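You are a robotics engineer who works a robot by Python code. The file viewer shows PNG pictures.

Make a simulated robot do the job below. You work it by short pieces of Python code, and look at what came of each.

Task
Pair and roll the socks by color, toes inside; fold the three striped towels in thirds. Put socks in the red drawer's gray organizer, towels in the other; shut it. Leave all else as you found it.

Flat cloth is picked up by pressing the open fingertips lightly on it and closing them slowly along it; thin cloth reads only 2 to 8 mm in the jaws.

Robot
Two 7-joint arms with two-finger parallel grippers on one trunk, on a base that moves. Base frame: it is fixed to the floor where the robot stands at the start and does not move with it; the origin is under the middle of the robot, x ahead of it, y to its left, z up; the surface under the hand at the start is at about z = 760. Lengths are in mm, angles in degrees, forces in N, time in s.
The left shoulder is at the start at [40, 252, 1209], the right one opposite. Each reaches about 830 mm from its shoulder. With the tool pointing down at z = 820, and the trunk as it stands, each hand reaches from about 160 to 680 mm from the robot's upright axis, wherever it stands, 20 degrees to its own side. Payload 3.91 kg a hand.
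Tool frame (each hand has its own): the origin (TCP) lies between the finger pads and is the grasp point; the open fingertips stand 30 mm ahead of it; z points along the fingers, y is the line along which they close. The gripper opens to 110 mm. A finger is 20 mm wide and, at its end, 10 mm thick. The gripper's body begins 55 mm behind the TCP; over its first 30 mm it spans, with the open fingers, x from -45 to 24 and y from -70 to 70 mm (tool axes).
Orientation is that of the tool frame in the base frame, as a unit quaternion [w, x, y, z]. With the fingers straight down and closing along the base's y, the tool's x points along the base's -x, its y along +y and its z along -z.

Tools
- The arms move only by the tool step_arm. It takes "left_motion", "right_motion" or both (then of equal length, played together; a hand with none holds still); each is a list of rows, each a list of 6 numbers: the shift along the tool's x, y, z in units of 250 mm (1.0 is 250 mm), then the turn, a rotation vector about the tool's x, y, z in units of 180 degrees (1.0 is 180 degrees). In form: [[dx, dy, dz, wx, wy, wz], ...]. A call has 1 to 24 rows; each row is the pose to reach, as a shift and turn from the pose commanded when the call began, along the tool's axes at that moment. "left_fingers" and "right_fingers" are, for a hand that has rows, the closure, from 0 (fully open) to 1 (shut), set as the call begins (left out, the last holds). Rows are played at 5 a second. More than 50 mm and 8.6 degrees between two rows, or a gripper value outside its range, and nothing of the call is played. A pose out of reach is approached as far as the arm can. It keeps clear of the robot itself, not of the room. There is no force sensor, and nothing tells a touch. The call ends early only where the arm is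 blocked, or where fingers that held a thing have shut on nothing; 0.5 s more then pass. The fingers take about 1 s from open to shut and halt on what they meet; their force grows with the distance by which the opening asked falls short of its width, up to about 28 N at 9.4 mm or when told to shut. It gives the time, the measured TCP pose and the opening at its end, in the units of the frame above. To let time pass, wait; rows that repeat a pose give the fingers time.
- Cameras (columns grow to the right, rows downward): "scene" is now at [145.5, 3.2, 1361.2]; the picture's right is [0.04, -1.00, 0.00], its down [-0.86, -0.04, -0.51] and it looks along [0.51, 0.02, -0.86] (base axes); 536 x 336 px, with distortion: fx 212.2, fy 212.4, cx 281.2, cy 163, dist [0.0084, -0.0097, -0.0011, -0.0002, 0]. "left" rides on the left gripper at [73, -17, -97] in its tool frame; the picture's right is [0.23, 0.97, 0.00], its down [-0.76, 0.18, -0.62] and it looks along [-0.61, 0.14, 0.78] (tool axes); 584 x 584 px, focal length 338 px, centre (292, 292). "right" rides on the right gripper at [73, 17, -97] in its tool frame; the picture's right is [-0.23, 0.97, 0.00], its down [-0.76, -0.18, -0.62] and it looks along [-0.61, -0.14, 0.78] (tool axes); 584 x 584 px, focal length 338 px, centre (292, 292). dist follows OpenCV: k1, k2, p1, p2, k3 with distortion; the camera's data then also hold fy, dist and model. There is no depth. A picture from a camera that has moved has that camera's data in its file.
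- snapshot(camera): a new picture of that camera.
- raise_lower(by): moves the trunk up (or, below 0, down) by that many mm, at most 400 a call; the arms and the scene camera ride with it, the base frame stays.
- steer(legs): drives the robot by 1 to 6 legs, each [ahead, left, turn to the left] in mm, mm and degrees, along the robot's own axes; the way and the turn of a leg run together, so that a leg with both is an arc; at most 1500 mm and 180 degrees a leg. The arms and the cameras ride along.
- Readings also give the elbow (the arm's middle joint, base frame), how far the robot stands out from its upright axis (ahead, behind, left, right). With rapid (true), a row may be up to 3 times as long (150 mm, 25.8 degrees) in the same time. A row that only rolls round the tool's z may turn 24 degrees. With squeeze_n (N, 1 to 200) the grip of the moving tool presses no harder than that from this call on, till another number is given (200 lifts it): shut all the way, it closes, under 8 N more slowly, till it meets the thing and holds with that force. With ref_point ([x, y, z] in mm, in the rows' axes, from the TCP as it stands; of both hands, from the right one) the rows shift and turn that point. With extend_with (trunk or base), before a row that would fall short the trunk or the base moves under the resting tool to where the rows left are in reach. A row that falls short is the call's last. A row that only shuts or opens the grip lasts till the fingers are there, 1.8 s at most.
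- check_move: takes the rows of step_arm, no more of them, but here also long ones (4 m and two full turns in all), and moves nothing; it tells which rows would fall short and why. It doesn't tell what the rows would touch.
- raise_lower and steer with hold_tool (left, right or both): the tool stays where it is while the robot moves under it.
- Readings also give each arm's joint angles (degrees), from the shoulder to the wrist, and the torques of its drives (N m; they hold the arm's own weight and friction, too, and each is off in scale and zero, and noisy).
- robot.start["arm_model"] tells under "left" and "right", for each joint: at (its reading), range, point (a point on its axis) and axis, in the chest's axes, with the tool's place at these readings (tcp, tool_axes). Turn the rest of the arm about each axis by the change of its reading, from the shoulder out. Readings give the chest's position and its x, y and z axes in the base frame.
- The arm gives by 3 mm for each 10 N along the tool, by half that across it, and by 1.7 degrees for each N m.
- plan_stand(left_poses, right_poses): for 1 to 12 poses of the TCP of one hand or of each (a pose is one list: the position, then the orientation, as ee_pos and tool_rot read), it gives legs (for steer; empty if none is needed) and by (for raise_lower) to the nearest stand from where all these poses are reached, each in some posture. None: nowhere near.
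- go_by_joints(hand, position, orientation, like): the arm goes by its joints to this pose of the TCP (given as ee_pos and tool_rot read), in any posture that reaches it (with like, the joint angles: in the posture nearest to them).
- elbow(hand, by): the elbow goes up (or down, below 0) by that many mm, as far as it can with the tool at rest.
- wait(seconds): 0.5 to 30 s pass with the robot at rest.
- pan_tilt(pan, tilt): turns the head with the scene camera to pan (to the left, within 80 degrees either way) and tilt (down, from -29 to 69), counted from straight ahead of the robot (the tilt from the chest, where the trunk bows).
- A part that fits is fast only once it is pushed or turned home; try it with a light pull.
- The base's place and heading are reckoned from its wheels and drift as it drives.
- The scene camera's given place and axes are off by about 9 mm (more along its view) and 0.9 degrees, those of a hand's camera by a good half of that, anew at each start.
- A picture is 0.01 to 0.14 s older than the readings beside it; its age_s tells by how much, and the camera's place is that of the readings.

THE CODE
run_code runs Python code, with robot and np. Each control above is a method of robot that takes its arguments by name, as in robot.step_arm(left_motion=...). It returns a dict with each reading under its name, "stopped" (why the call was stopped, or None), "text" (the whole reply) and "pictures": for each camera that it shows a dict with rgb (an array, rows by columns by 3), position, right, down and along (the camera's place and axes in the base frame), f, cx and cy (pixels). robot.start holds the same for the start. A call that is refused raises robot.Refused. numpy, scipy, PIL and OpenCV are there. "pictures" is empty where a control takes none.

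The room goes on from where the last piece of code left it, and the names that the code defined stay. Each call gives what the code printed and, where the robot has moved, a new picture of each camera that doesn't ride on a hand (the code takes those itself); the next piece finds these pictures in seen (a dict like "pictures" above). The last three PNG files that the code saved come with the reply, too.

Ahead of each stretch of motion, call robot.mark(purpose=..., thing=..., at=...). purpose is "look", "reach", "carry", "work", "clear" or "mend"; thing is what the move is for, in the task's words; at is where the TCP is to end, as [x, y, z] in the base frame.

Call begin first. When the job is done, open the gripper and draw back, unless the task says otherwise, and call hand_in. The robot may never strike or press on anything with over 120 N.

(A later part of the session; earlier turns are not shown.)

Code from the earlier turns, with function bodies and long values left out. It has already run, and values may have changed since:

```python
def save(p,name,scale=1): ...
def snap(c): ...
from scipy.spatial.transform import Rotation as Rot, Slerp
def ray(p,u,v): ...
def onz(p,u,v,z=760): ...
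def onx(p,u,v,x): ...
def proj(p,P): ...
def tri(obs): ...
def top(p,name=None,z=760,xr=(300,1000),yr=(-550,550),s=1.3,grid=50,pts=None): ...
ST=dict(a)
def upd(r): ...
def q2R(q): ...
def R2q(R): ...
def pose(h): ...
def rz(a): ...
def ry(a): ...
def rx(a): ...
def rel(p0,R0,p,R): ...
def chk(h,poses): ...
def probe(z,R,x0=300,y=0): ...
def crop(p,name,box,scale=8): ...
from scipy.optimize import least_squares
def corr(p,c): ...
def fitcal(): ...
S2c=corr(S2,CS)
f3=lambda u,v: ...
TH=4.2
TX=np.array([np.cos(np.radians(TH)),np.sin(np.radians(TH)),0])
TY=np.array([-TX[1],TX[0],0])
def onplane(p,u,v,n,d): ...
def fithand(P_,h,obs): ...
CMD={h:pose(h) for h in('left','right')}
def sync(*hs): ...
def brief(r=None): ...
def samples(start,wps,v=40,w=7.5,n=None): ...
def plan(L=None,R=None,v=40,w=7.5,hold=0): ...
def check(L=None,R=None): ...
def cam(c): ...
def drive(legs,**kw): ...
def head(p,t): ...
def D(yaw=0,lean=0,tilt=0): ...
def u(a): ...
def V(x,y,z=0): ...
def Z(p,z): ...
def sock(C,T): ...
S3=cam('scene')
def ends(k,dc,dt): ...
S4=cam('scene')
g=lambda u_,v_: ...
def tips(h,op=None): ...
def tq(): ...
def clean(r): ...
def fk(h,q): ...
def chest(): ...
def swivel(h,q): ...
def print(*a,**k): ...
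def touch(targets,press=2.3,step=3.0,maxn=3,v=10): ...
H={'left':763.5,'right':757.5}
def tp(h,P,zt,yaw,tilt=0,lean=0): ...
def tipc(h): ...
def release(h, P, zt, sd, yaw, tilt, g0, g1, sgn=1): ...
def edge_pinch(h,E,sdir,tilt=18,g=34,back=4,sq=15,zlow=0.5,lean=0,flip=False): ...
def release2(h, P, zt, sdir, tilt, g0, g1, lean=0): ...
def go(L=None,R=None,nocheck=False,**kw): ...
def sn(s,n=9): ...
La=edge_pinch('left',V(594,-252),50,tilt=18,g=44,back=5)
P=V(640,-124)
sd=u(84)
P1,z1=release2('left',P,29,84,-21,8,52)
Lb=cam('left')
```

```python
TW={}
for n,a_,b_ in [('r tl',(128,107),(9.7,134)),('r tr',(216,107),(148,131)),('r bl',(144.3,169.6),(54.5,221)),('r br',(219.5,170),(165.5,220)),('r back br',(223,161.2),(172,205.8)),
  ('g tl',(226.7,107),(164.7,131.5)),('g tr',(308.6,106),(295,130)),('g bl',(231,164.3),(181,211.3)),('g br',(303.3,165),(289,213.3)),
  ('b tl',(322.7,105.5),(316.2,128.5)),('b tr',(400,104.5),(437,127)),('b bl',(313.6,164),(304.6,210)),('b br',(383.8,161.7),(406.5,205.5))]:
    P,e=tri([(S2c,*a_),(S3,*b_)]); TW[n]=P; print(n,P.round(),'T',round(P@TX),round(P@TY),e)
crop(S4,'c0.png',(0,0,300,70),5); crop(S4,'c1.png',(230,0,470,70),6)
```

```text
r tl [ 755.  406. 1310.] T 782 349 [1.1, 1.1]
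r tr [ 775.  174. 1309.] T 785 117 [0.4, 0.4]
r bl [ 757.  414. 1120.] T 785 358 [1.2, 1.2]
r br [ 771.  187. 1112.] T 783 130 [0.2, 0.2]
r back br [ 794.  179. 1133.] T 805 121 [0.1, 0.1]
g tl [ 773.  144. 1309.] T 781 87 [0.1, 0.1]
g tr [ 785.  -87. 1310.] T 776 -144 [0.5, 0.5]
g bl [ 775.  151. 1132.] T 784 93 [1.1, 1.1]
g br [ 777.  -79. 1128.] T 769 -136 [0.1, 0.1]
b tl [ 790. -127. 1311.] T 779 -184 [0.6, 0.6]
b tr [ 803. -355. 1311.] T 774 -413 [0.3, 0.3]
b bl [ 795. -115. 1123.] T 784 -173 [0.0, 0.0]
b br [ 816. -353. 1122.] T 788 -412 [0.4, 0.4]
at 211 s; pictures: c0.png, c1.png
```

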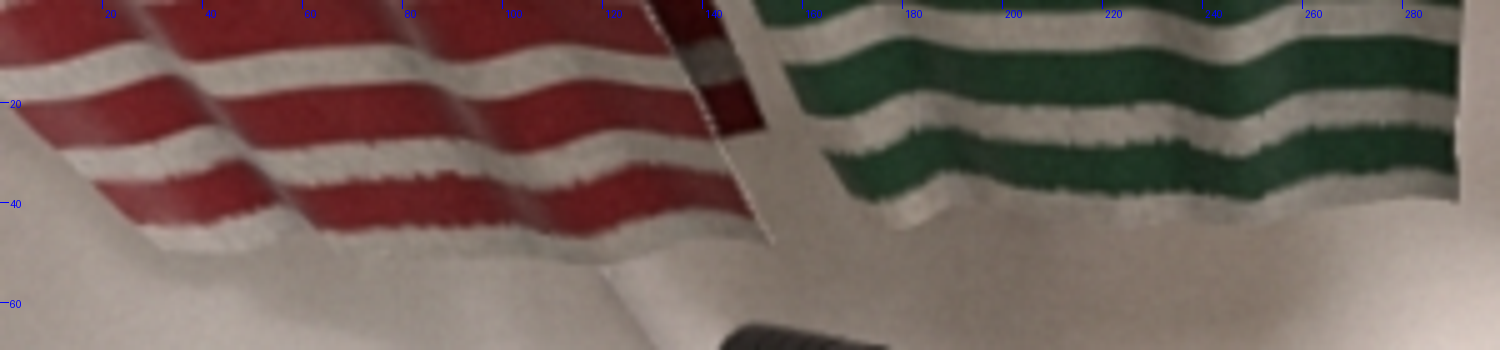

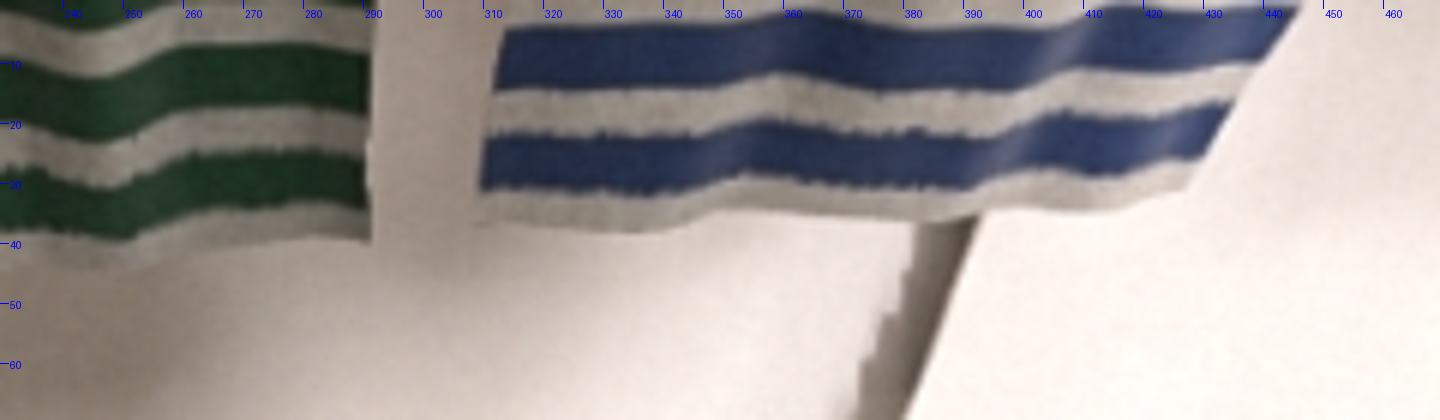

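```python
robot.mark(purpose='work',thing='roll the green socks',at=[636,-15,820])
La=edge_pinch('left',V(626,-177),73,tilt=20,g=52,back=5); save(La,'la.png',1.)
go([tp('left',V(633,-142),36,-14,8),tp('left',V(634,-124),62,-10,-18),tp('left',V(635,-114),72,-7,-52)],v=16,w=8)
Lb=cam('left'); save(Lb,'lb.png',1.)
go([tp('left',V(636,-84),57,-5,-52),tp('left',V(637,-52),37,-3,-45),tp('left',V(637,-44),31,-3,-42)],v=12,w=8)
Lb=cam('left'); save(Lb,'lc.png',1.1)
```

```text
down err [ 0.   0.  -0.3]
l pos [ 630.5 -164.9  801.3] err [ 0.6 -0.5  1.6] rot 0.2 open 20.9 elb [446.1, 28.0, 1036.9] q [76, 1, -82, 63, 44, -96, 45]
r pos [ 437.6 -586.8  932.4] err [-0.2  0.5 -0.3] rot 0.2 open 39.7 elb [203.1, -784.1, 1188.8] q [70, 88, -76, 144, 48, -80, 100]
 t 213.8 base [118.3, -203.4, 0.4] out [550.0, 280.0, 310.0, 650.0] L elbow-wall 390 stopped None
l pos [637.8 -91.1 851.1] err [-0.1 -0.6 -1.3] rot 0.4 open 7.7 elb [373.2, 179.9, 985.0] q [58, 26, -44, 73, 94, -75, 13]
r pos [ 437.8 -586.9  932.4] err [ 0.   0.4 -0.3] rot 0.2 open 39.7 elb [203.1, -784.1, 1188.8] q [70, 88, -76, 144, 48, -80, 100]
 t 217.6 base [118.3, -203.4, 0.4] out [590.0, 280.0, 460.0, 650.0] L elbow-wall 233 stopped None
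l pos [637.8 -24.8 813.7] err [-0.3 -0.8 -1.5] rot 0.5 open 7.8 elb [357.0, 208.8, 989.9] q [56, 32, -44, 73, 88, -74, 14]
r pos [ 437.8 -587.   932.4] err [ 0.   0.3 -0.3] rot 0.2 open 39.7 elb [203.1, -784.1, 1188.8] q [70, 88, -76, 144, 48, -80, 100]
 t 219.7 base [118.3, -203.4, 0.4] out [570.0, 280.0, 490.0, 650.0] L elbow-wall 203 stopped None
at 220 s; pictures: scene, la.png, lb.png, lc.png
```

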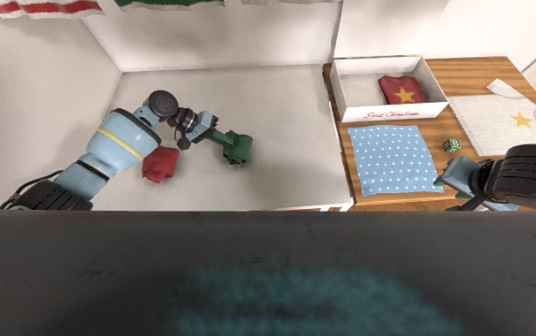

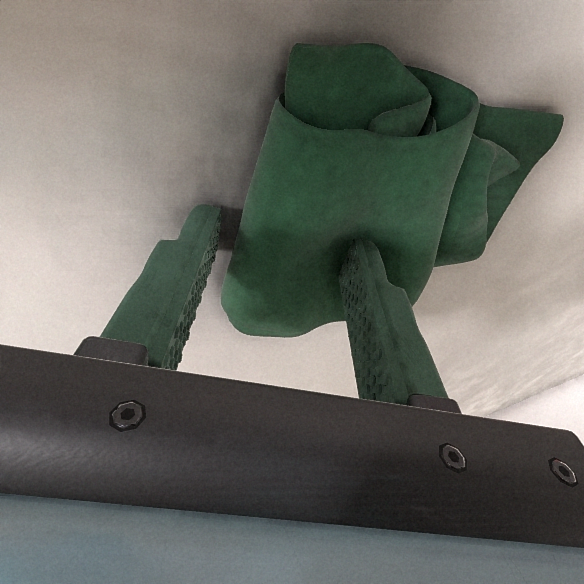

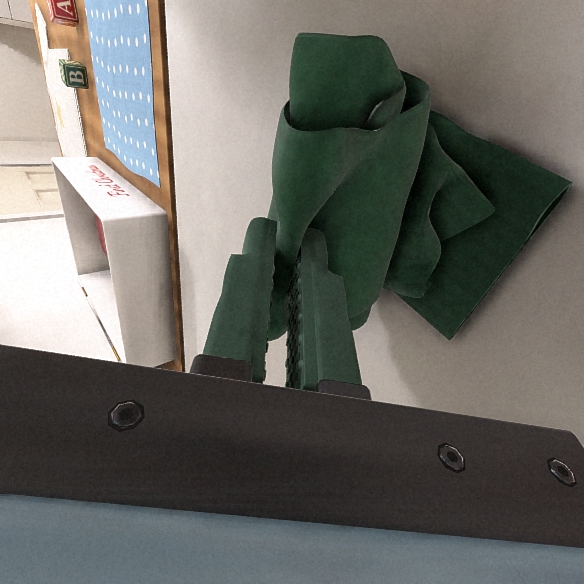

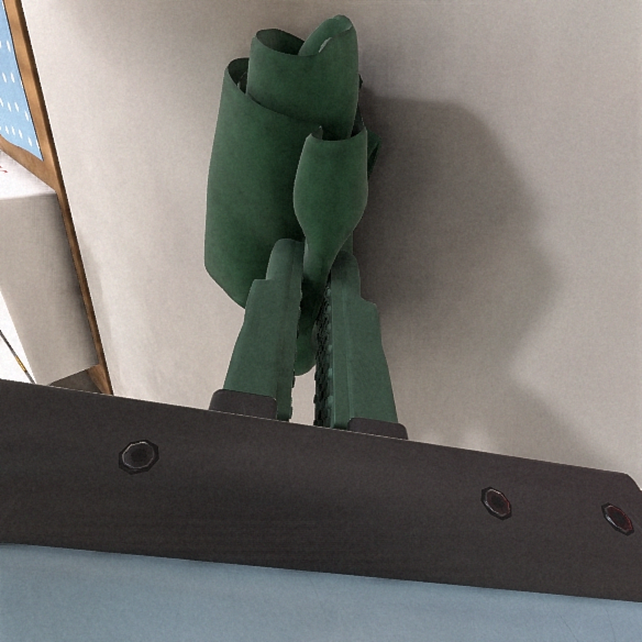

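```python
P=V(637,-46); sd=u(87)
go([tp('left',P,29,-3,-21)],v=10,w=8,quiet=True)
P1,z1=release2('left',P,29,87,-21,8,56)
go([tp('left',P1+3*sd,z1+26,-3,-12),tp('left',V(632,-66),64,-3,0)],lf=110,v=20,w=8)
Lb=cam('left'); save(Lb,'l.png',1.3); top(Lb,'tl.png',xr=(530,760),yr=(-200,60),s=3,z=778,pts=tips('left'))
```

```text
l pos [631.7 -65.9 854.7] err [-0.3  0.1 -1.2] rot 0.3 open 109.4 elb [422.9, 161.0, 1034.0] q [72, 24, -65, 85, 57, -95, 49]
r pos [ 437.8 -586.5  932.5] err [ 0.   0.8 -0.2] rot 0.2 open 39.7 elb [203.1, -784.1, 1188.8] q [70, 88, -76, 144, 48, -80, 100]
 t 227.4 base [118.3, -203.4, 0.4] out [560.0, 280.0, 440.0, 650.0] L elbow-wall 255 stopped None
at 227 s; pictures: scene, l.png, tl.png
```

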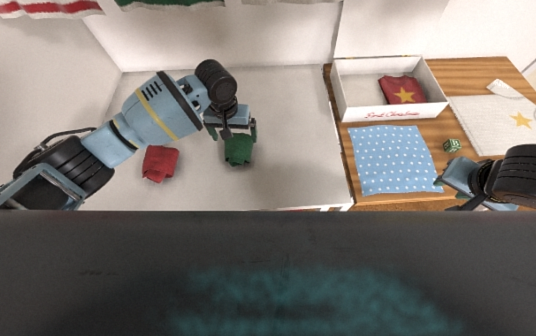

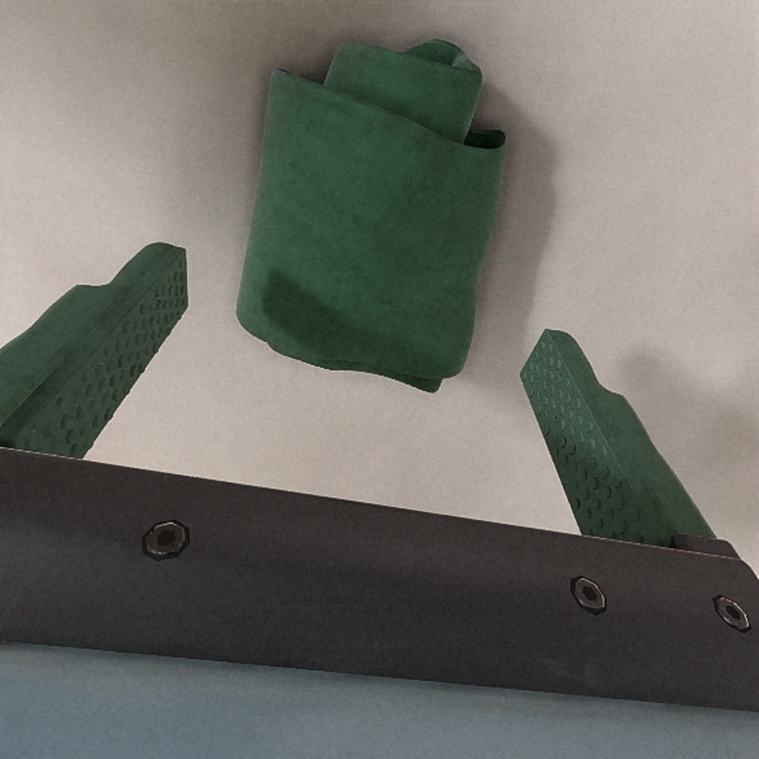

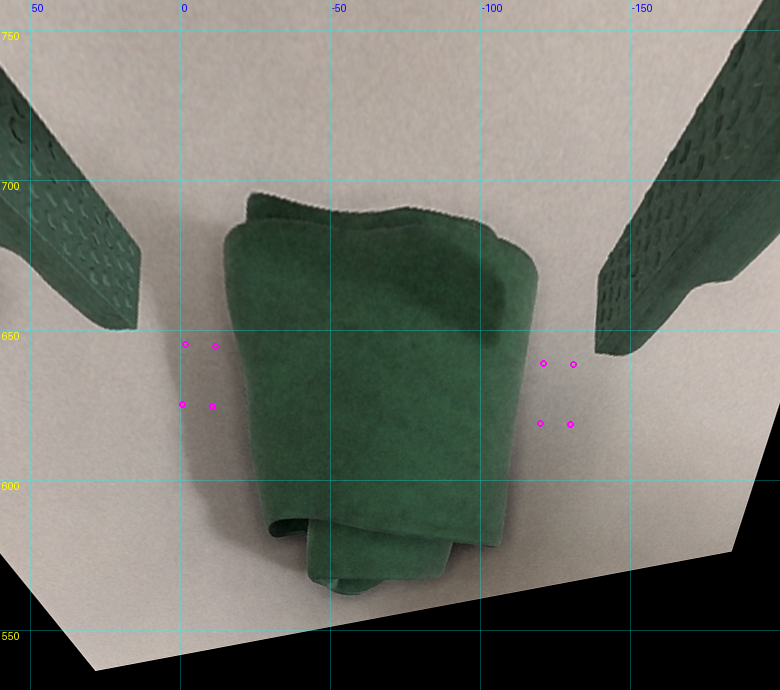

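```python
robot.mark(purpose='reach',thing='green sock roll',at=[630,-66,793])
P=V(630,-66)
go([tp('left',P,1.5,-1)],v=22,quiet=True); print((pose('left')[0]-CMD['left'][0]).round(1))
go([tp('left',P,1.5,-1)],lf=42,hold=2,squeeze_n=15)
La=cam('left'); save(La,'la.png',1.1)
robot.mark(purpose='carry',thing='green sock roll',at=[740,215,795])
go([tp('left',P+V(5,5),35,0)],v=15)
Lb=cam('left'); save(Lb,'lb.png',1.1); Rb=cam('right'); save(Rb,'r.png',1.)
```

```text
[-0.6 -0.3 -1.3]
l pos [629.5 -66.3 792.5] err [-0.5 -0.3 -0.9] rot 0.3 open 40.3 elb [412.0, 152.0, 1012.9] q [68, 22, -67, 79, 53, -87, 48]
r pos [ 437.8 -586.9  932.5] err [ 0.   0.4 -0.2] rot 0.2 open 39.7 elb [203.0, -784.0, 1188.0] q [70, 88, -76, 144, 48, -80, 100]
 t 232.4 base [118.3, -203.4, 0.4] out [560.0, 280.0, 430.0, 650.0] L elbow-wall 264 stopped None
l pos [634.9 -61.1 824.9] err [-0.1 -0.1 -2. ] rot 0.4 open 40.4 elb [418.1, 158.9, 1024.0] q [70, 23, -66, 82, 55, -91, 50]
r pos [ 437.9 -586.9  932.4] err [ 0.1  0.4 -0.3] rot 0.2 open 39.7 elb [203.0, -784.0, 1188.0] q [70, 88, -76, 144, 48, -80, 100]
 t 233.7 base [118.3, -203.4, 0.4] out [570.0, 280.0, 440.0, 650.0] L elbow-wall 257 stopped None
at 234 s; pictures: scene, la.png, lb.png, r.png
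```

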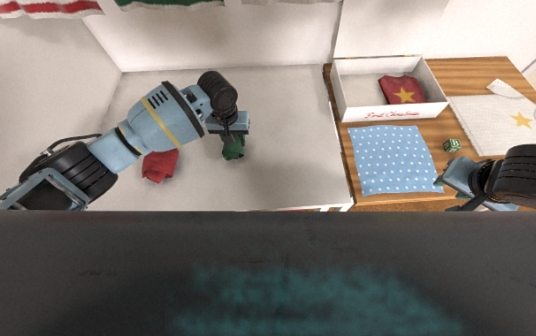

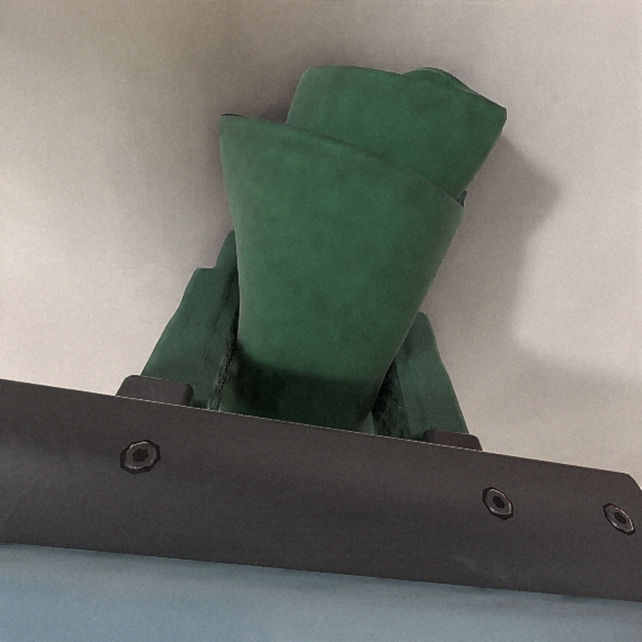

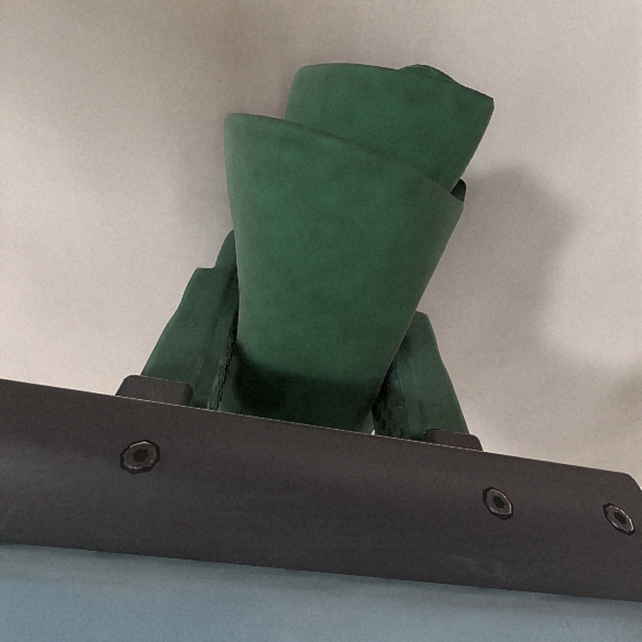

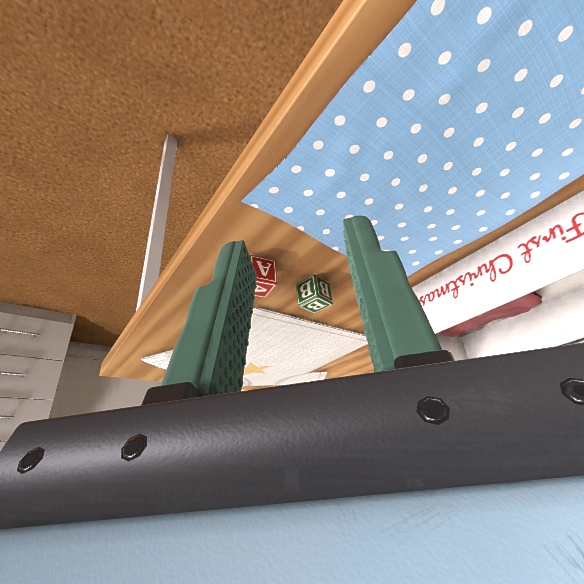

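```python
robot.mark(purpose='carry',thing='green sock roll',at=[580,296,797])
go([tp('left',V(620,40),75,2,3),tp('left',V(590,230),80,4,8)],v=40)
print(swivel('left',ST['left_joint angles']))
```

```text
l pos [591.3 227.3 867.8] err [ 1.   1.5 -3.8] rot 0.5 open 40.4 elb [311.8, 324.8, 1092.0] q [66, 59, -59, 94, 63, -89, 33]
r pos [ 438.  -587.2  932.4] err [ 0.2  0.1 -0.3] rot 0.2 open 39.7 elb [203.0, -783.9, 1189.0] q [70, 88, -76, 144, 48, -80, 100]
 t 236.3 base [118.3, -203.4, 0.4] out [530.0, 280.0, 600.0, 650.0] L elbow-wall 84 stopped None
(80, 212)
at 236 s; pictures: scene
```

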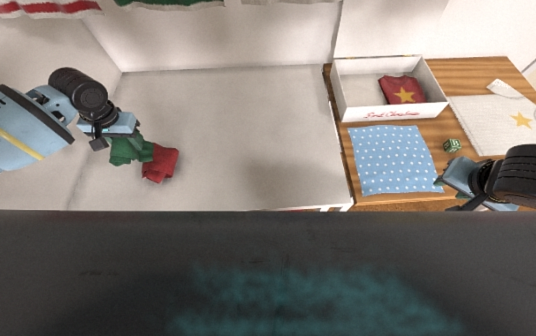

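```python
upd(robot.elbow(hand='left',by=-140)); sync(); print(swivel('left',ST['left_joint angles']))
go([tp('left',V(585,305),55,5,8),tp('left',V(585,308),22,5,6)],v=40); print(swivel('left',ST['left_joint angles']))
```

```text
(31, 212)
l pos [584.9 304.8 814.2] err [-0.4 -0.1  0.5] rot 0.2 open 40.4 elb [285.0, 240.0, 962.9] q [39, 35, -1, 80, 27, -102, -2]
r pos [ 437.8 -586.9  932.5] err [-0.1  0.   0. ] rot 0.0 open 39.7 elb [203.0, -783.9, 1189.0] q [70, 88, -76, 144, 48, -80, 100]
 t 240.5 base [118.3, -203.4, 0.4] out [510.0, 280.0, 550.0, 650.0] L elbow-wall 167 stopped None
(36, 183)
at 241 s; pictures: scene
```

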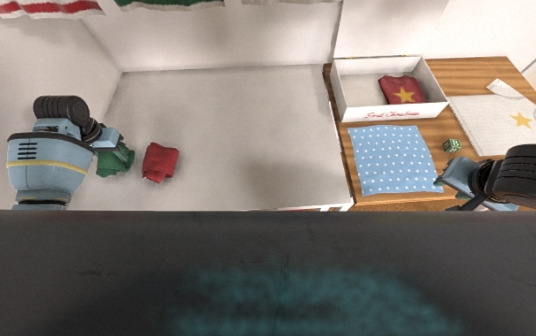

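```python
H['left']=763.0
go([tp('left',V(585,298),4,5,2)],v=10,quiet=True)
robot.mark(purpose='clear',thing='green sock roll',at=[585,280,875])
go([tp('left',V(585,298),5,5,2)],lf=104,hold=2,quiet=True)
go([tp('left',V(585,296),50,5,4),tp('left',V(590,255),90,8,4)],v=30)
Lb=cam('left'); save(Lb,'l.png',1.2); top(Lb,'tl.png',xr=(470,700),yr=(90,400),s=3,z=778)
```

```text
l pos [589.7 252.1 882.9] err [-0.6 -0.8 -0. ] rot 0.3 open 103.8 elb [300.0, 243.8, 973.9] q [43, 36, -5, 92, 33, -114, 11]
r pos [ 437.7 -586.9  932.2] err [-0.2  0.  -0.3] rot 0.0 open 39.7 elb [202.8, -784.0, 1187.9] q [70, 88, -76, 144, 48, -80, 100]
 t 244.2 base [118.3, -203.4, 0.4] out [520.0, 280.0, 520.0, 650.0] L elbow-wall 164 stopped None
at 244 s; pictures: scene, l.png, tl.png
```

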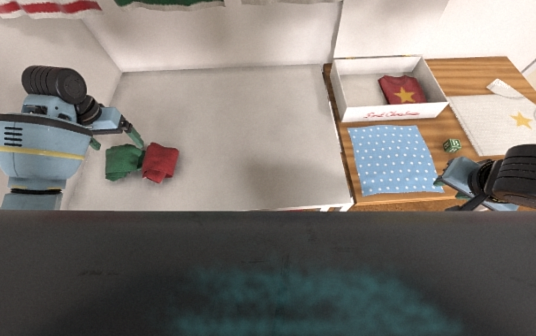

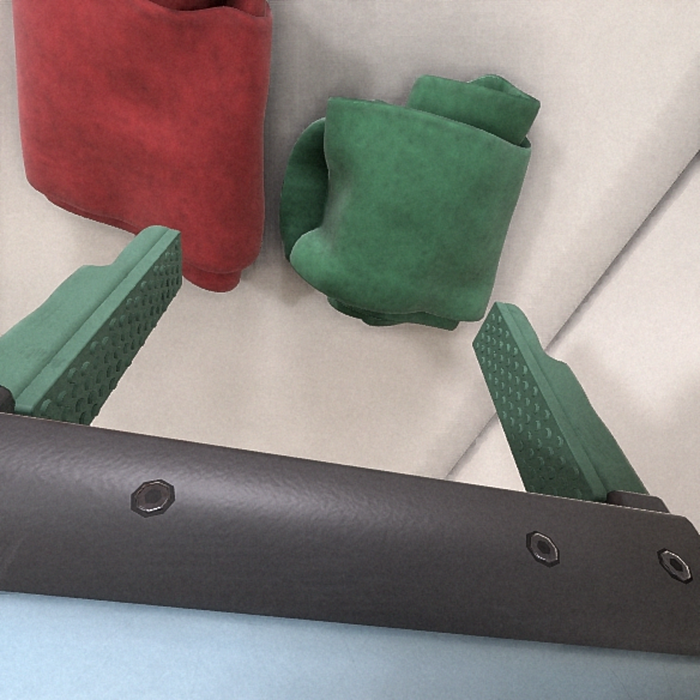

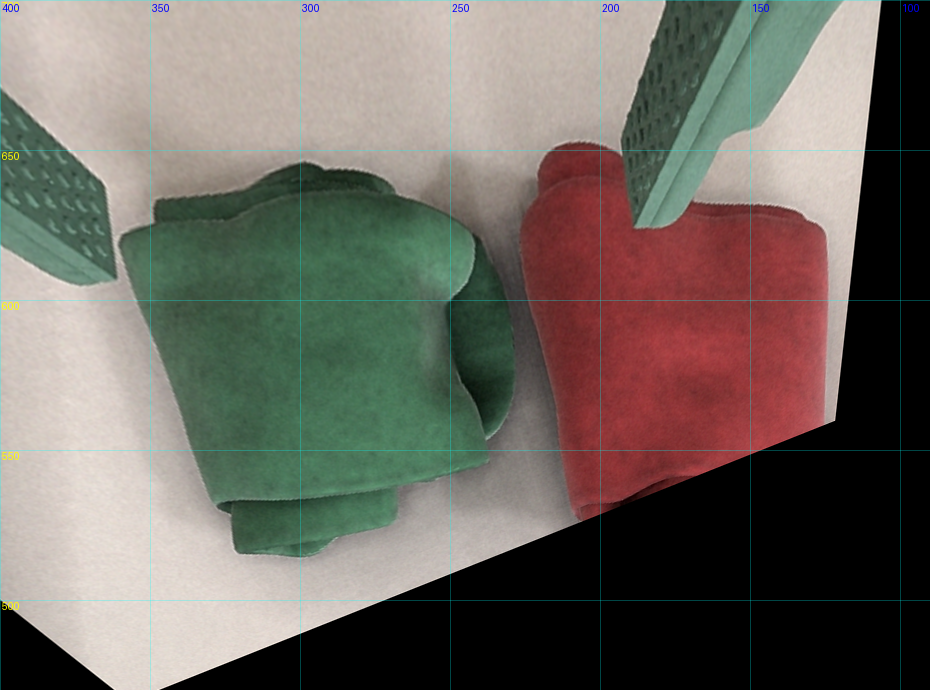

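```python
crop(Lb,'c0.png',(200,40,480,300),4); Sx=cam('scene'); crop(Sx,'c1.png',(95,130,190,195),11)
```

```text
at 244 s; pictures: c0.png, c1.png
```

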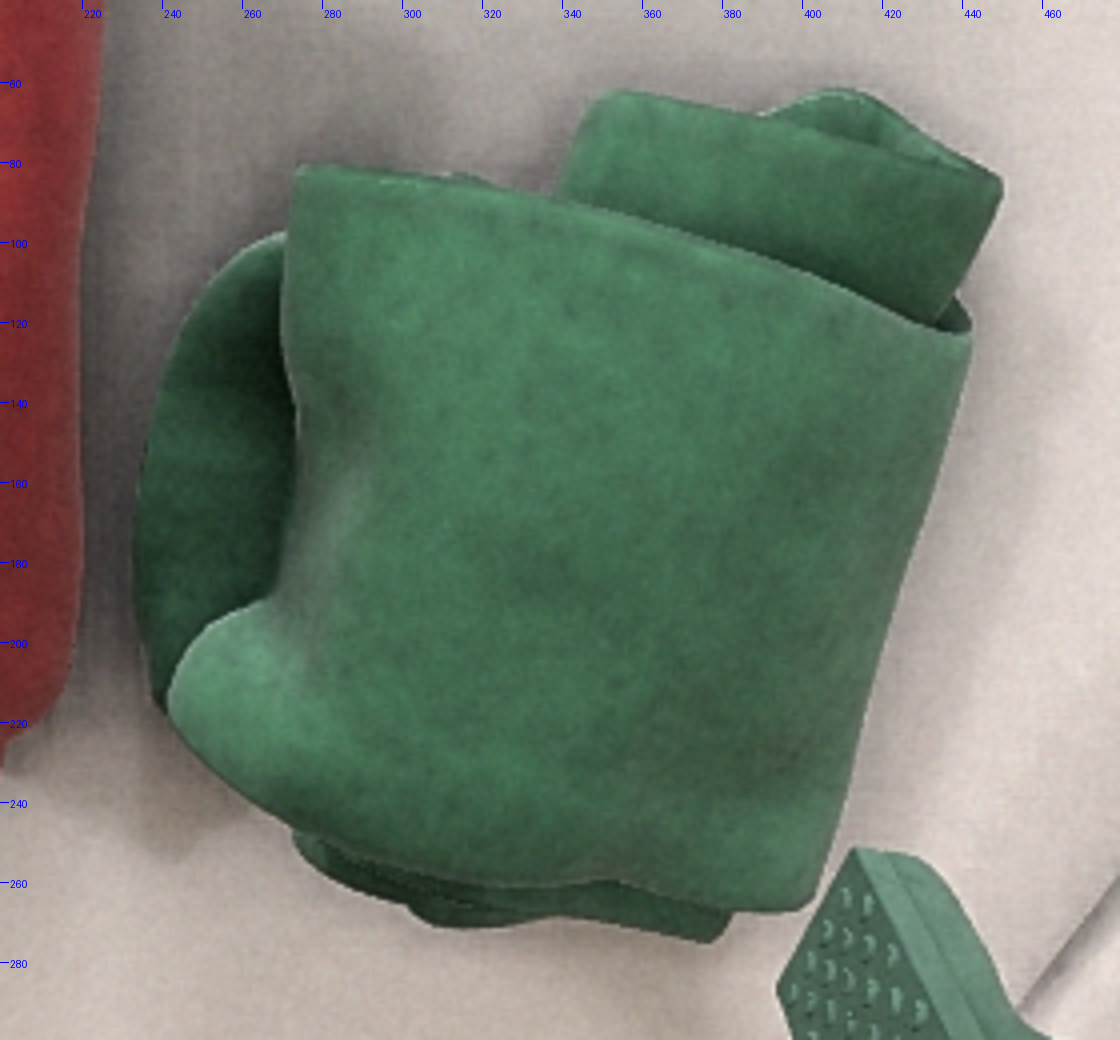

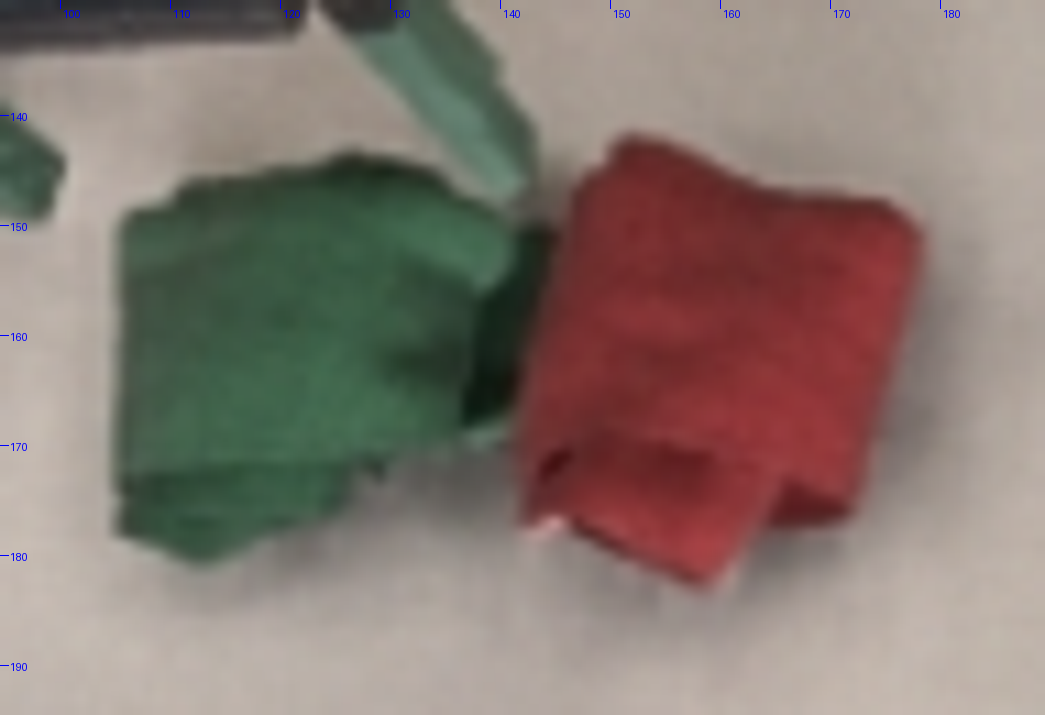

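```python
def TP(tx,ty,z=0): return tx*TX+ty*TY+V(0,0,z)
def Tc(P): return np.array([P@TX,P@TY,P[2]])
def swv(h,P,C):
    P=P@C.T; s,e,w=P[1],P[3],P[5]; n=(w-s)/np.linalg.norm(w-s); d=e-s; d=d-n*(d@n)
    dn=np.array([0,0,-1.]); dn=dn-n*(dn@n); dn/=np.linalg.norm(dn); lat=np.cross(n,dn)*(1 if h=='left' else -1)
    return np.degrees(np.arctan2(d@lat,d@dn))
def ik(h,p,R,sw,q0,dbase=(0,0,0)):
    c,C=chest(); c=c+np.array(dbase)
    def res(q):
        t,Rm,P,_=fk(h,q)
        return np.r_[(C@t+c-p),np.degrees(Rot.from_matrix((C@Rm).T@R.as_matrix()).as_rotvec())*3,(swv(h,P,C)-sw)*0.5]
    f=least_squares(res,np.array(q0,float)); t,Rm,P,_=fk(h,f.x)
    return f.x,round(float(np.abs(f.fun).max()),1),C@P[3]+c
def tw(tx,ty,z,pitch,side=1,dyaw=0):
    """pose by fingertip centre in table axes; pitch up from level; side=+1 camera to the right, -1 to the left"""
    R=D(TH+90*side+dyaw,0,-side*(90+pitch)); return (TP(tx,ty,z)-30*R.apply([0,0,1]),R)
db=(200-118.3,-50+203.4,0)
for h,ty in(('left',-200),('right',-392),('left',300),('right',140)):
  for side in(1,-1):
    print(h,ty,'side',side)
    q=np.array([50,20,-40,90,30,-90,(-60 if (side==1) else 110)],float)
    for tx,z,pitch in[(600,800,-90),(600,900,-60),(700,1150,-20),(660,1200,0),(700,1120,25),(778,1125,45)]:
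        q,e,el=ik(h,*tw(tx,ty,z,pitch,side),40 if ty<200 else 15,q,db); print('  ',pitch,q.round().astype(int).tolist(),e,el.round())
```

```text
left -200 side 1
   -90 [63, -10, -67, 73, 38, -100, -198] 0.0 [481. 122. 990.]
   -60 [62, -9, -72, 98, 11, -112, -191] 0.0 [474. 124. 981.]
   -20 [74, -17, -61, 101, -24, -110, -216] 0.0 [ 508.   86. 1043.]
   0 [69, -17, -68, 107, -46, -104, -220] 0.0 [ 489.   81. 1020.]
   25 [58, -7, -75, 91, -75, -81, -194] 0.0 [459. 135. 964.]
   45 [63, -12, -67, 61, -101, -73, -163] 0.0 [475. 109. 989.]
left -200 side -1
   -90 [63, -10, -67, 73, 38, -100, -18] 0.0 [481. 122. 990.]
   -60 [62, -9, -72, 98, 11, -112, -11] 0.0 [474. 124. 981.]
   -20 [74, -17, -61, 101, -24, -110, -36] 0.0 [ 508.   86. 1043.]
   0 [69, -17, -68, 107, -46, -104, -40] 0.0 [ 489.   81. 1020.]
   25 [58, -7, -75, 91, -75, -81, -14] 0.0 [459. 134. 964.]
   45 [63, -12, -67, 61, -101, -73, 17] 0.0 [475. 109. 989.]
right -392 side 1
   -90 [35, 32, -20, 107, 38, -109, -67] 0.0 [ 354. -468.  941.]
   -60 [20, 36, -6, 135, 30, -97, -64] 0.0 [ 286. -494.  940.]
   -20 [45, 42, -7, 139, 27, -84, -57] 0.0 [ 388. -517.  999.]
   0 [32, 42, 1, 149, 14, -67, -54] 0.0 [ 333. -521.  975.]
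   25 [16, 34, -9, 127, -64, -23, 0] 0.0 [ 264. -481.  929.]
   45 [36, 30, -23, 96, -123, -38, 58] 0.0 [ 362. -454.  936.]
right -392 side -1
   -90 [35, 32, -20, 107, 38, -109, 113] 0.0 [ 354. -468.  941.]
   -60 [20, 36, -6, 135, 30, -97, 116] 0.0 [ 286. -494.  940.]
   -20 [45, 42, -7, 139, 27, -84, 123] 0.0 [ 388. -517.  999.]
   0 [32, 42, 1, 149, 14, -67, 126] 0.0 [ 333. -521.  975.]
   25 [16, 34, -9, 127, -64, -23, 180] 0.0 [ 264. -481.  929.]
   45 [36, 30, -23, 96, -123, -38, 238] 0.0 [ 362. -454.  936.]
left 300 side 1
   -90 [23, 15, 13, 112, 15, -120, -274] 0.0 [299. 297. 893.]
   -60 [13, 13, 24, 138, 23, -107, -273] 0.0 [241. 289. 886.]
   -20 [37, 26, 23, 143, 30, -94, -261] 0.0 [361. 360. 938.]
   0 [25, 22, 31, 152, 31, -74, -262] 0.0 [305. 346. 913.]
   25 [8, 9, 22, 130, 58, -11, -309] 0.0 [213. 270. 882.]
   45 [24, 14, 11, 102, 6, 25, -260] 0.0 [305. 292. 892.]
left 300 side -1
   -90 [23, 15, 13, 112, 15, -120, -94] 0.0 [299. 297. 893.]
   -60 [13, 13, 24, 138, 23, -107, -93] 0.0 [241. 289. 886.]
   -20 [37, 26, 23, 143, 30, -94, -81] 0.0 [361. 360. 938.]
   0 [25, 22, 31, 152, 31, -74, -82] 0.0 [305. 346. 913.]
   25 [8, 9, 22, 130, 58, -11, -129] 0.0 [213. 270. 882.]
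   45 [24, 14, 11, 102, 6, 25, -80] 0.0 [305. 292. 892.]
right 140 side 1
   -90 [69, -33, -70, 40, 38, -89, -26] 0.0 [ 456.  -94. 1051.]
   -60 [65, -27, -76, 76, 10, -103, -13] 0.0 [ 455. -123. 1017.]
   -20 [76, -33, -64, 79, -23, -100, -31] 0.0 [ 477.  -96. 1079.]
   0 [70, -32, -71, 87, -45, -96, -33] 0.0 [ 461.  -97. 1052.]
   25 [61, -26, -79, 68, -76, -78, -5] 0.0 [ 444. -128. 1002.]
   45 [69, -45, -39, 11, -137, -74, 41] 3.4 [ 433.  -51. 1087.]
right 140 side -1
   -90 [69, -33, -70, 40, 38, -89, 154] 0.0 [ 456.  -94. 1051.]
   -60 [65, -27, -76, 76, 10, -103, 167] 0.0 [ 455. -124. 1017.]
   -20 [76, -33, -64, 79, -23, -100, 149] 0.0 [ 477.  -96. 1079.]
   0 [70, -32, -71, 87, -45, -96, 147] 0.0 [ 461.  -97. 1052.]
   25 [61, -26, -79, 68, -76, -78, 175] 0.0 [ 444. -128. 1002.]
   45 [69, -45, -39, 11, -137, -74, 221] 3.3 [ 433.  -51. 1087.]
at 244 s; pictures: none, as the robot has not moved
```

```python
L=[tw(630,20,930,-50,-1,45),tw(690,-200,1040,5,-1),tw(735,-200,1108,45,-1)]
R=[tw(580,-520,930,-55,1,-70),tw(690,-392,1040,5,1),tw(735,-392,1108,45,1)]
print(check(L,R))
def seq(ty,side): return [tw(778,ty,1130,45,side),tw(720,ty,1165,45,side),tw(660,ty,1320,35,side),tw(645,ty,1500,25,side),tw(655,ty,1690,20,side),tw(720,ty,1400,0,side),tw(725,ty,1170,-15,side),tw(590,ty,1030,-40,side),tw(445,ty,890,-65,side),tw(560,ty,772,-90,side)]
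print(check(L+seq(-200,-1),R+seq(-392,1)))
```

```text
every row is in reach
every row is in reach
at 244 s; pictures: scene
```

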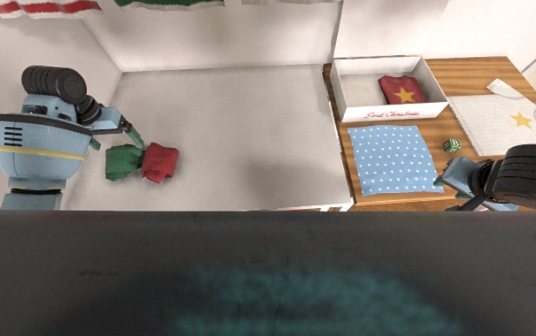

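```python
robot.mark(purpose='reach',thing='blue striped towel',at=[770,-143,1108])
head(0,45)
go(L,R,lf=44,rf=44,v=45,w=8)
Lb=cam('left'); Rb=cam('right'); Sx=cam('scene'); save(Lb,'l.png',1.3); save(Rb,'r.png',1.3); crop(Sx,'c.png',(230,50,370,170),7)
```

```text
l pos [ 726.9 -147.8 1086.2] err [ 0.4 -0.6 -0.6] rot 0.4 open 45.5 elb [472.8, 88.2, 1096.1] q [90, 11, -110, 75, -59, -98, 30]
r pos [ 739.3 -338.1 1086.6] err [-1.3  0.6 -0.2] rot 0.4 open 43.7 elb [470.1, -562.2, 1129.9] q [96, 24, -119, 82, -60, -96, 44]
 t 252.1 base [118.3, -203.4, 0.4] out [660.0, 280.0, 360.0, 440.0] L elbow-wall 332 stopped None
at 252 s; pictures: scene, l.png, r.png, c.png
```

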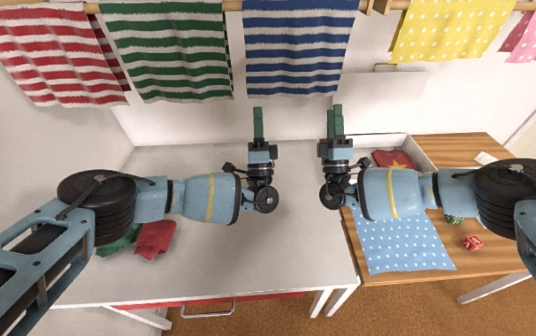

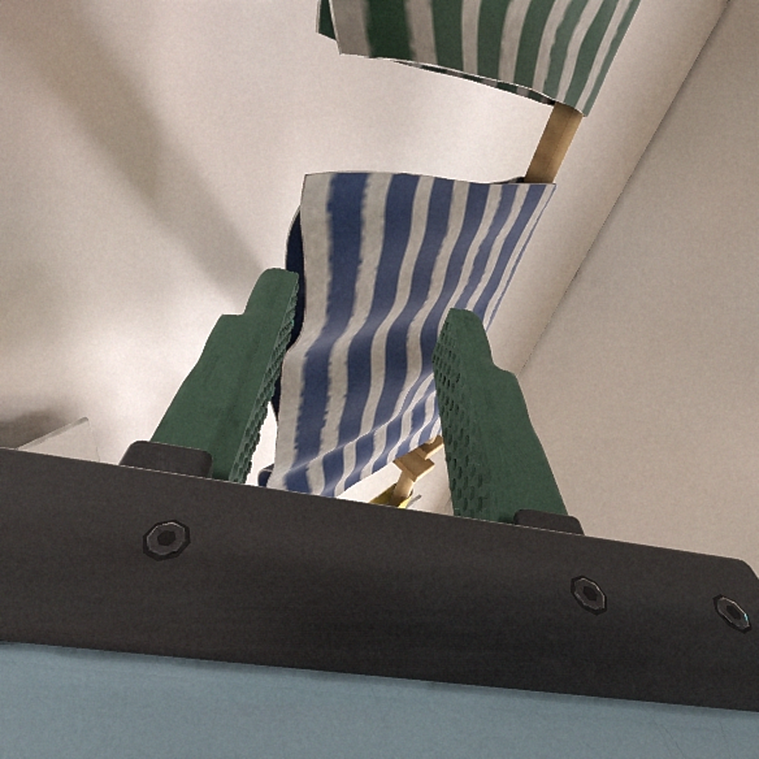

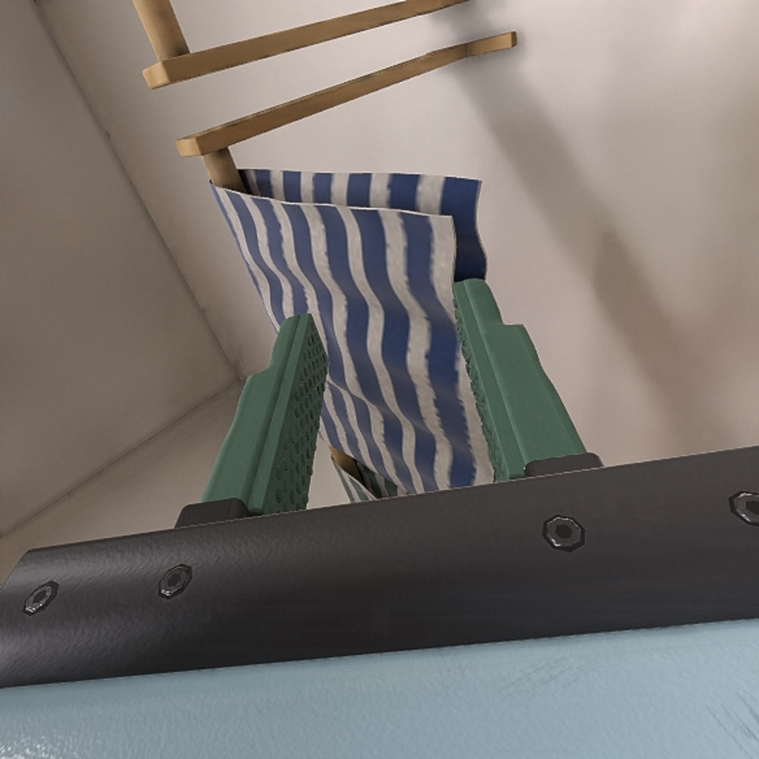

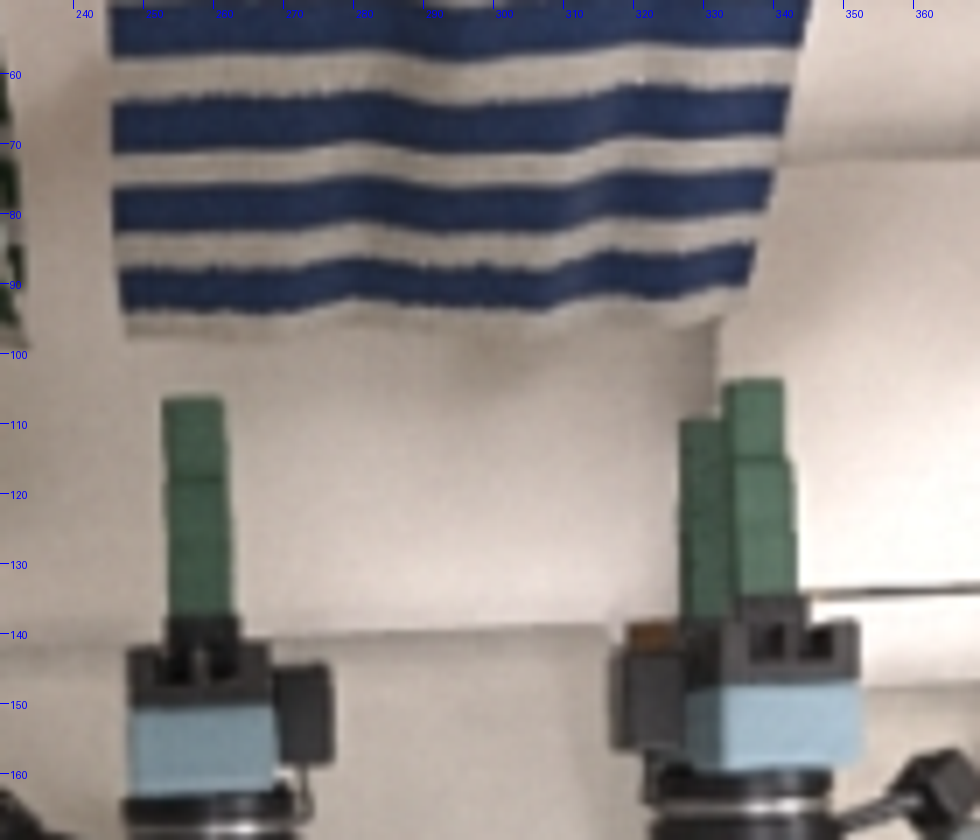

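```python
Pl,e=tri([(Lb,*g(304,175)),(Sx,247.5,97.5)]); print('left corner',Tc(Pl).round(1),e)
Pr,e=tri([(Rb,*g(452,216)),(Sx,335.5,93.5)]); print('right corner',Tc(Pr).round(1),e)
print('stripe L',Tc(tri([(Lb,*g(333,172)),(Sx,247,93.8)])[0]).round(1),'stripe R',Tc(tri([(Rb,*g(430,215)),(Sx,336.3,90.2)])[0]).round(1))
for uv in[(302,205),(302,240),(303,280),(303,320)]: print('L front',Tc(onz(Lb,*g(*uv),Pl[2])).round())
for uv in[(455,240),(455,270),(455,300)]: print('R front',Tc(onz(Rb,*g(*uv),Pr[2])).round())
Pb=onplane(Rb,*g(481,181),TY,Tc(Pr)[1]); print('R back corner',Tc(Pb).round())
for uv in[(476,215),(483,250),(486,275)]: print('R back',Tc(onz(Rb,*g(*uv),Pb[2])).round())
for uv in[(300,207),(288,235),(286,260)]: print('L back',Tc(onz(Lb,*g(*uv),Pb[2])).round())
crop(Lb,'c0.png',(190,0,450,290),4)
```

```text
left corner [ 782.6 -175.2 1113.9] [0.7, 0.7]
right corner [ 782.7 -406.3 1117. ] [1.8, 1.8]
stripe L [ 781.3 -174.6 1125.2] stripe R [ 781.7 -406.3 1126.8]
L front [ 782. -186. 1114.]
L front [ 779. -197. 1114.]
L front [ 776. -212. 1114.]
L front [ 772. -228. 1114.]
R front [ 784. -395. 1117.]
R front [ 781. -384. 1117.]
R front [ 779. -371. 1117.]
R back corner [ 813. -406. 1124.]
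R back [ 807. -395. 1124.]
R back [ 810. -378. 1124.]
R back [ 810. -365. 1124.]
L back [ 795. -192. 1124.]
L back [ 800. -206. 1124.]
L back [ 800. -217. 1124.]
at 252 s; pictures: c0.png
```

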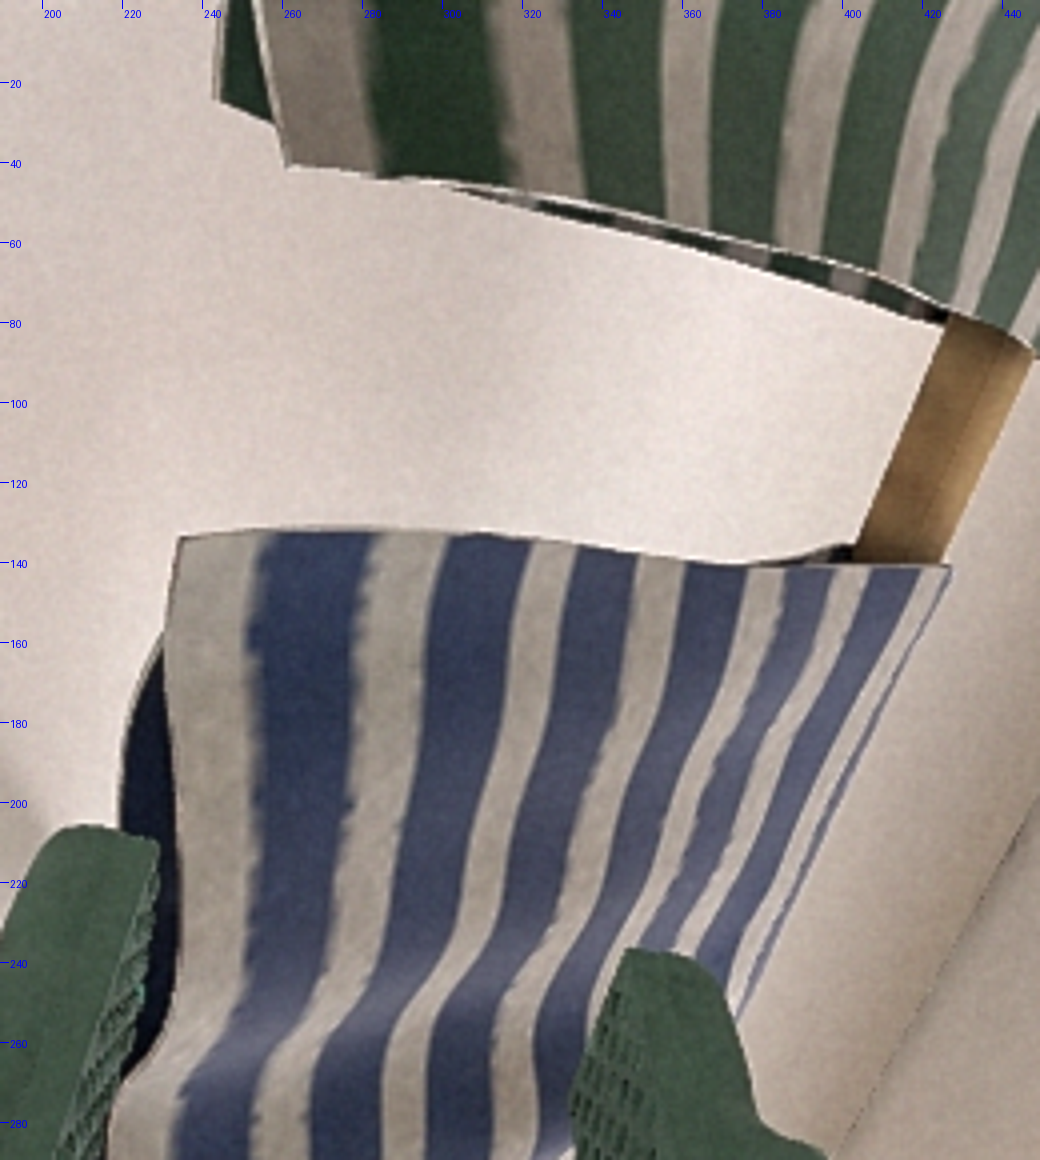

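```python
sync()
go([tw(771.5,-198,1120,45,-1),tw(772,-198,1135,45,-1)],[tw(774.5,-384,1122,45,1),tw(775,-384,1137,45,1)],v=12)
Lb=cam('left'); Rb=cam('right'); save(Lb,'l.png',1.1); save(Rb,'r.png',1.1)
```

```text
l pos [ 763.  -142.8 1113.5] err [-0.3 -0.3 -0.3] rot 0.4 open 45.5 elb [479.0, 81.0, 1112.1] q [93, 10, -108, 69, -56, -93, 33]
r pos [ 779.4 -328.3 1116.2] err [-0.5 -0.5  0.4] rot 0.4 open 43.7 elb [478.0, -543.1, 1139.0] q [98, 21, -116, 75, -58, -90, 46]
 t 253.7 base [118.3, -203.4, 0.4] out [700.0, 280.0, 360.0, 430.0] L elbow-wall 339 stopped None
at 254 s; pictures: scene, l.png, r.png
```

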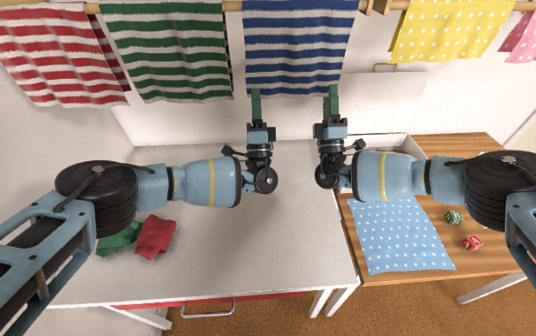

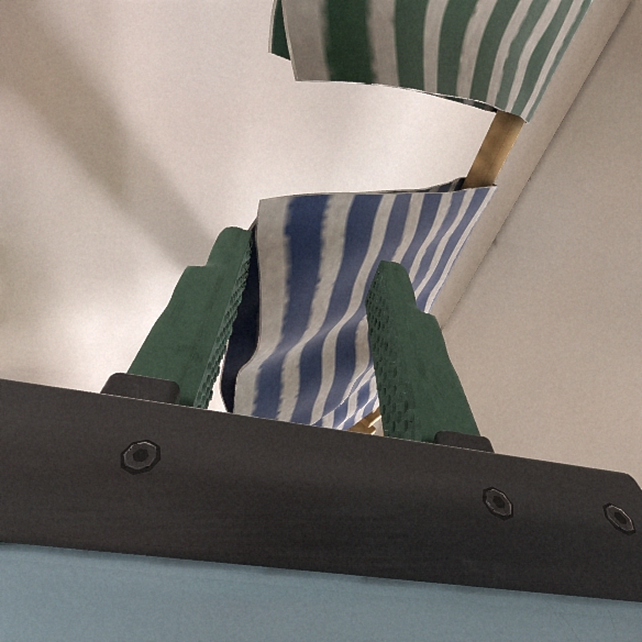

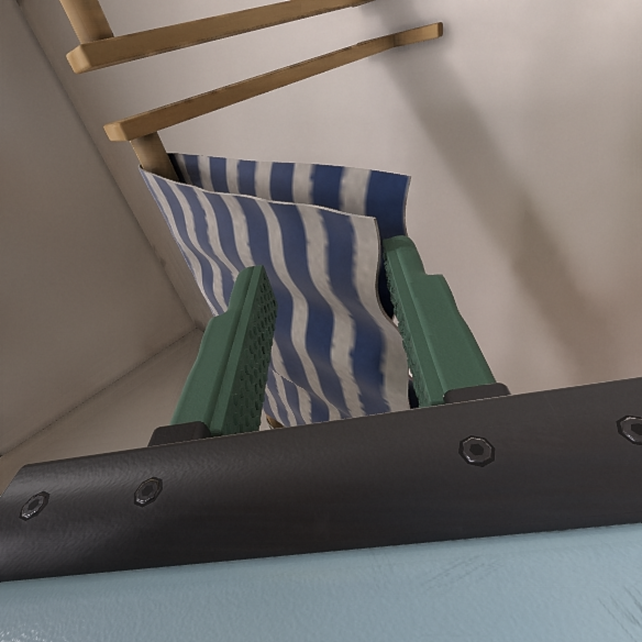

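```python
Sx=cam('scene'); crop(Sx,'c.png',(230,60,370,130),7)
g1=lambda a,b:(a/1.1,b/1.1)
for h,im,uv,P0 in(('left',Lb,g1(260,200),Pl),('right',Rb,g1(375,217),Pr)):
    P=onplane(im,*uv,TY,P0@TY); p,Rr=pose(h); print(h,Tc(P).round(1),'in tool',Rr.inv().apply(P-p).round(1))
```

```text
left [ 782.6 -175.2 1114.8] in tool [ 22.9 -21.7  23.8]
right [ 783.5 -406.3 1116.7] in tool [21.7 21.2 21.7]
at 254 s; pictures: c.png
```

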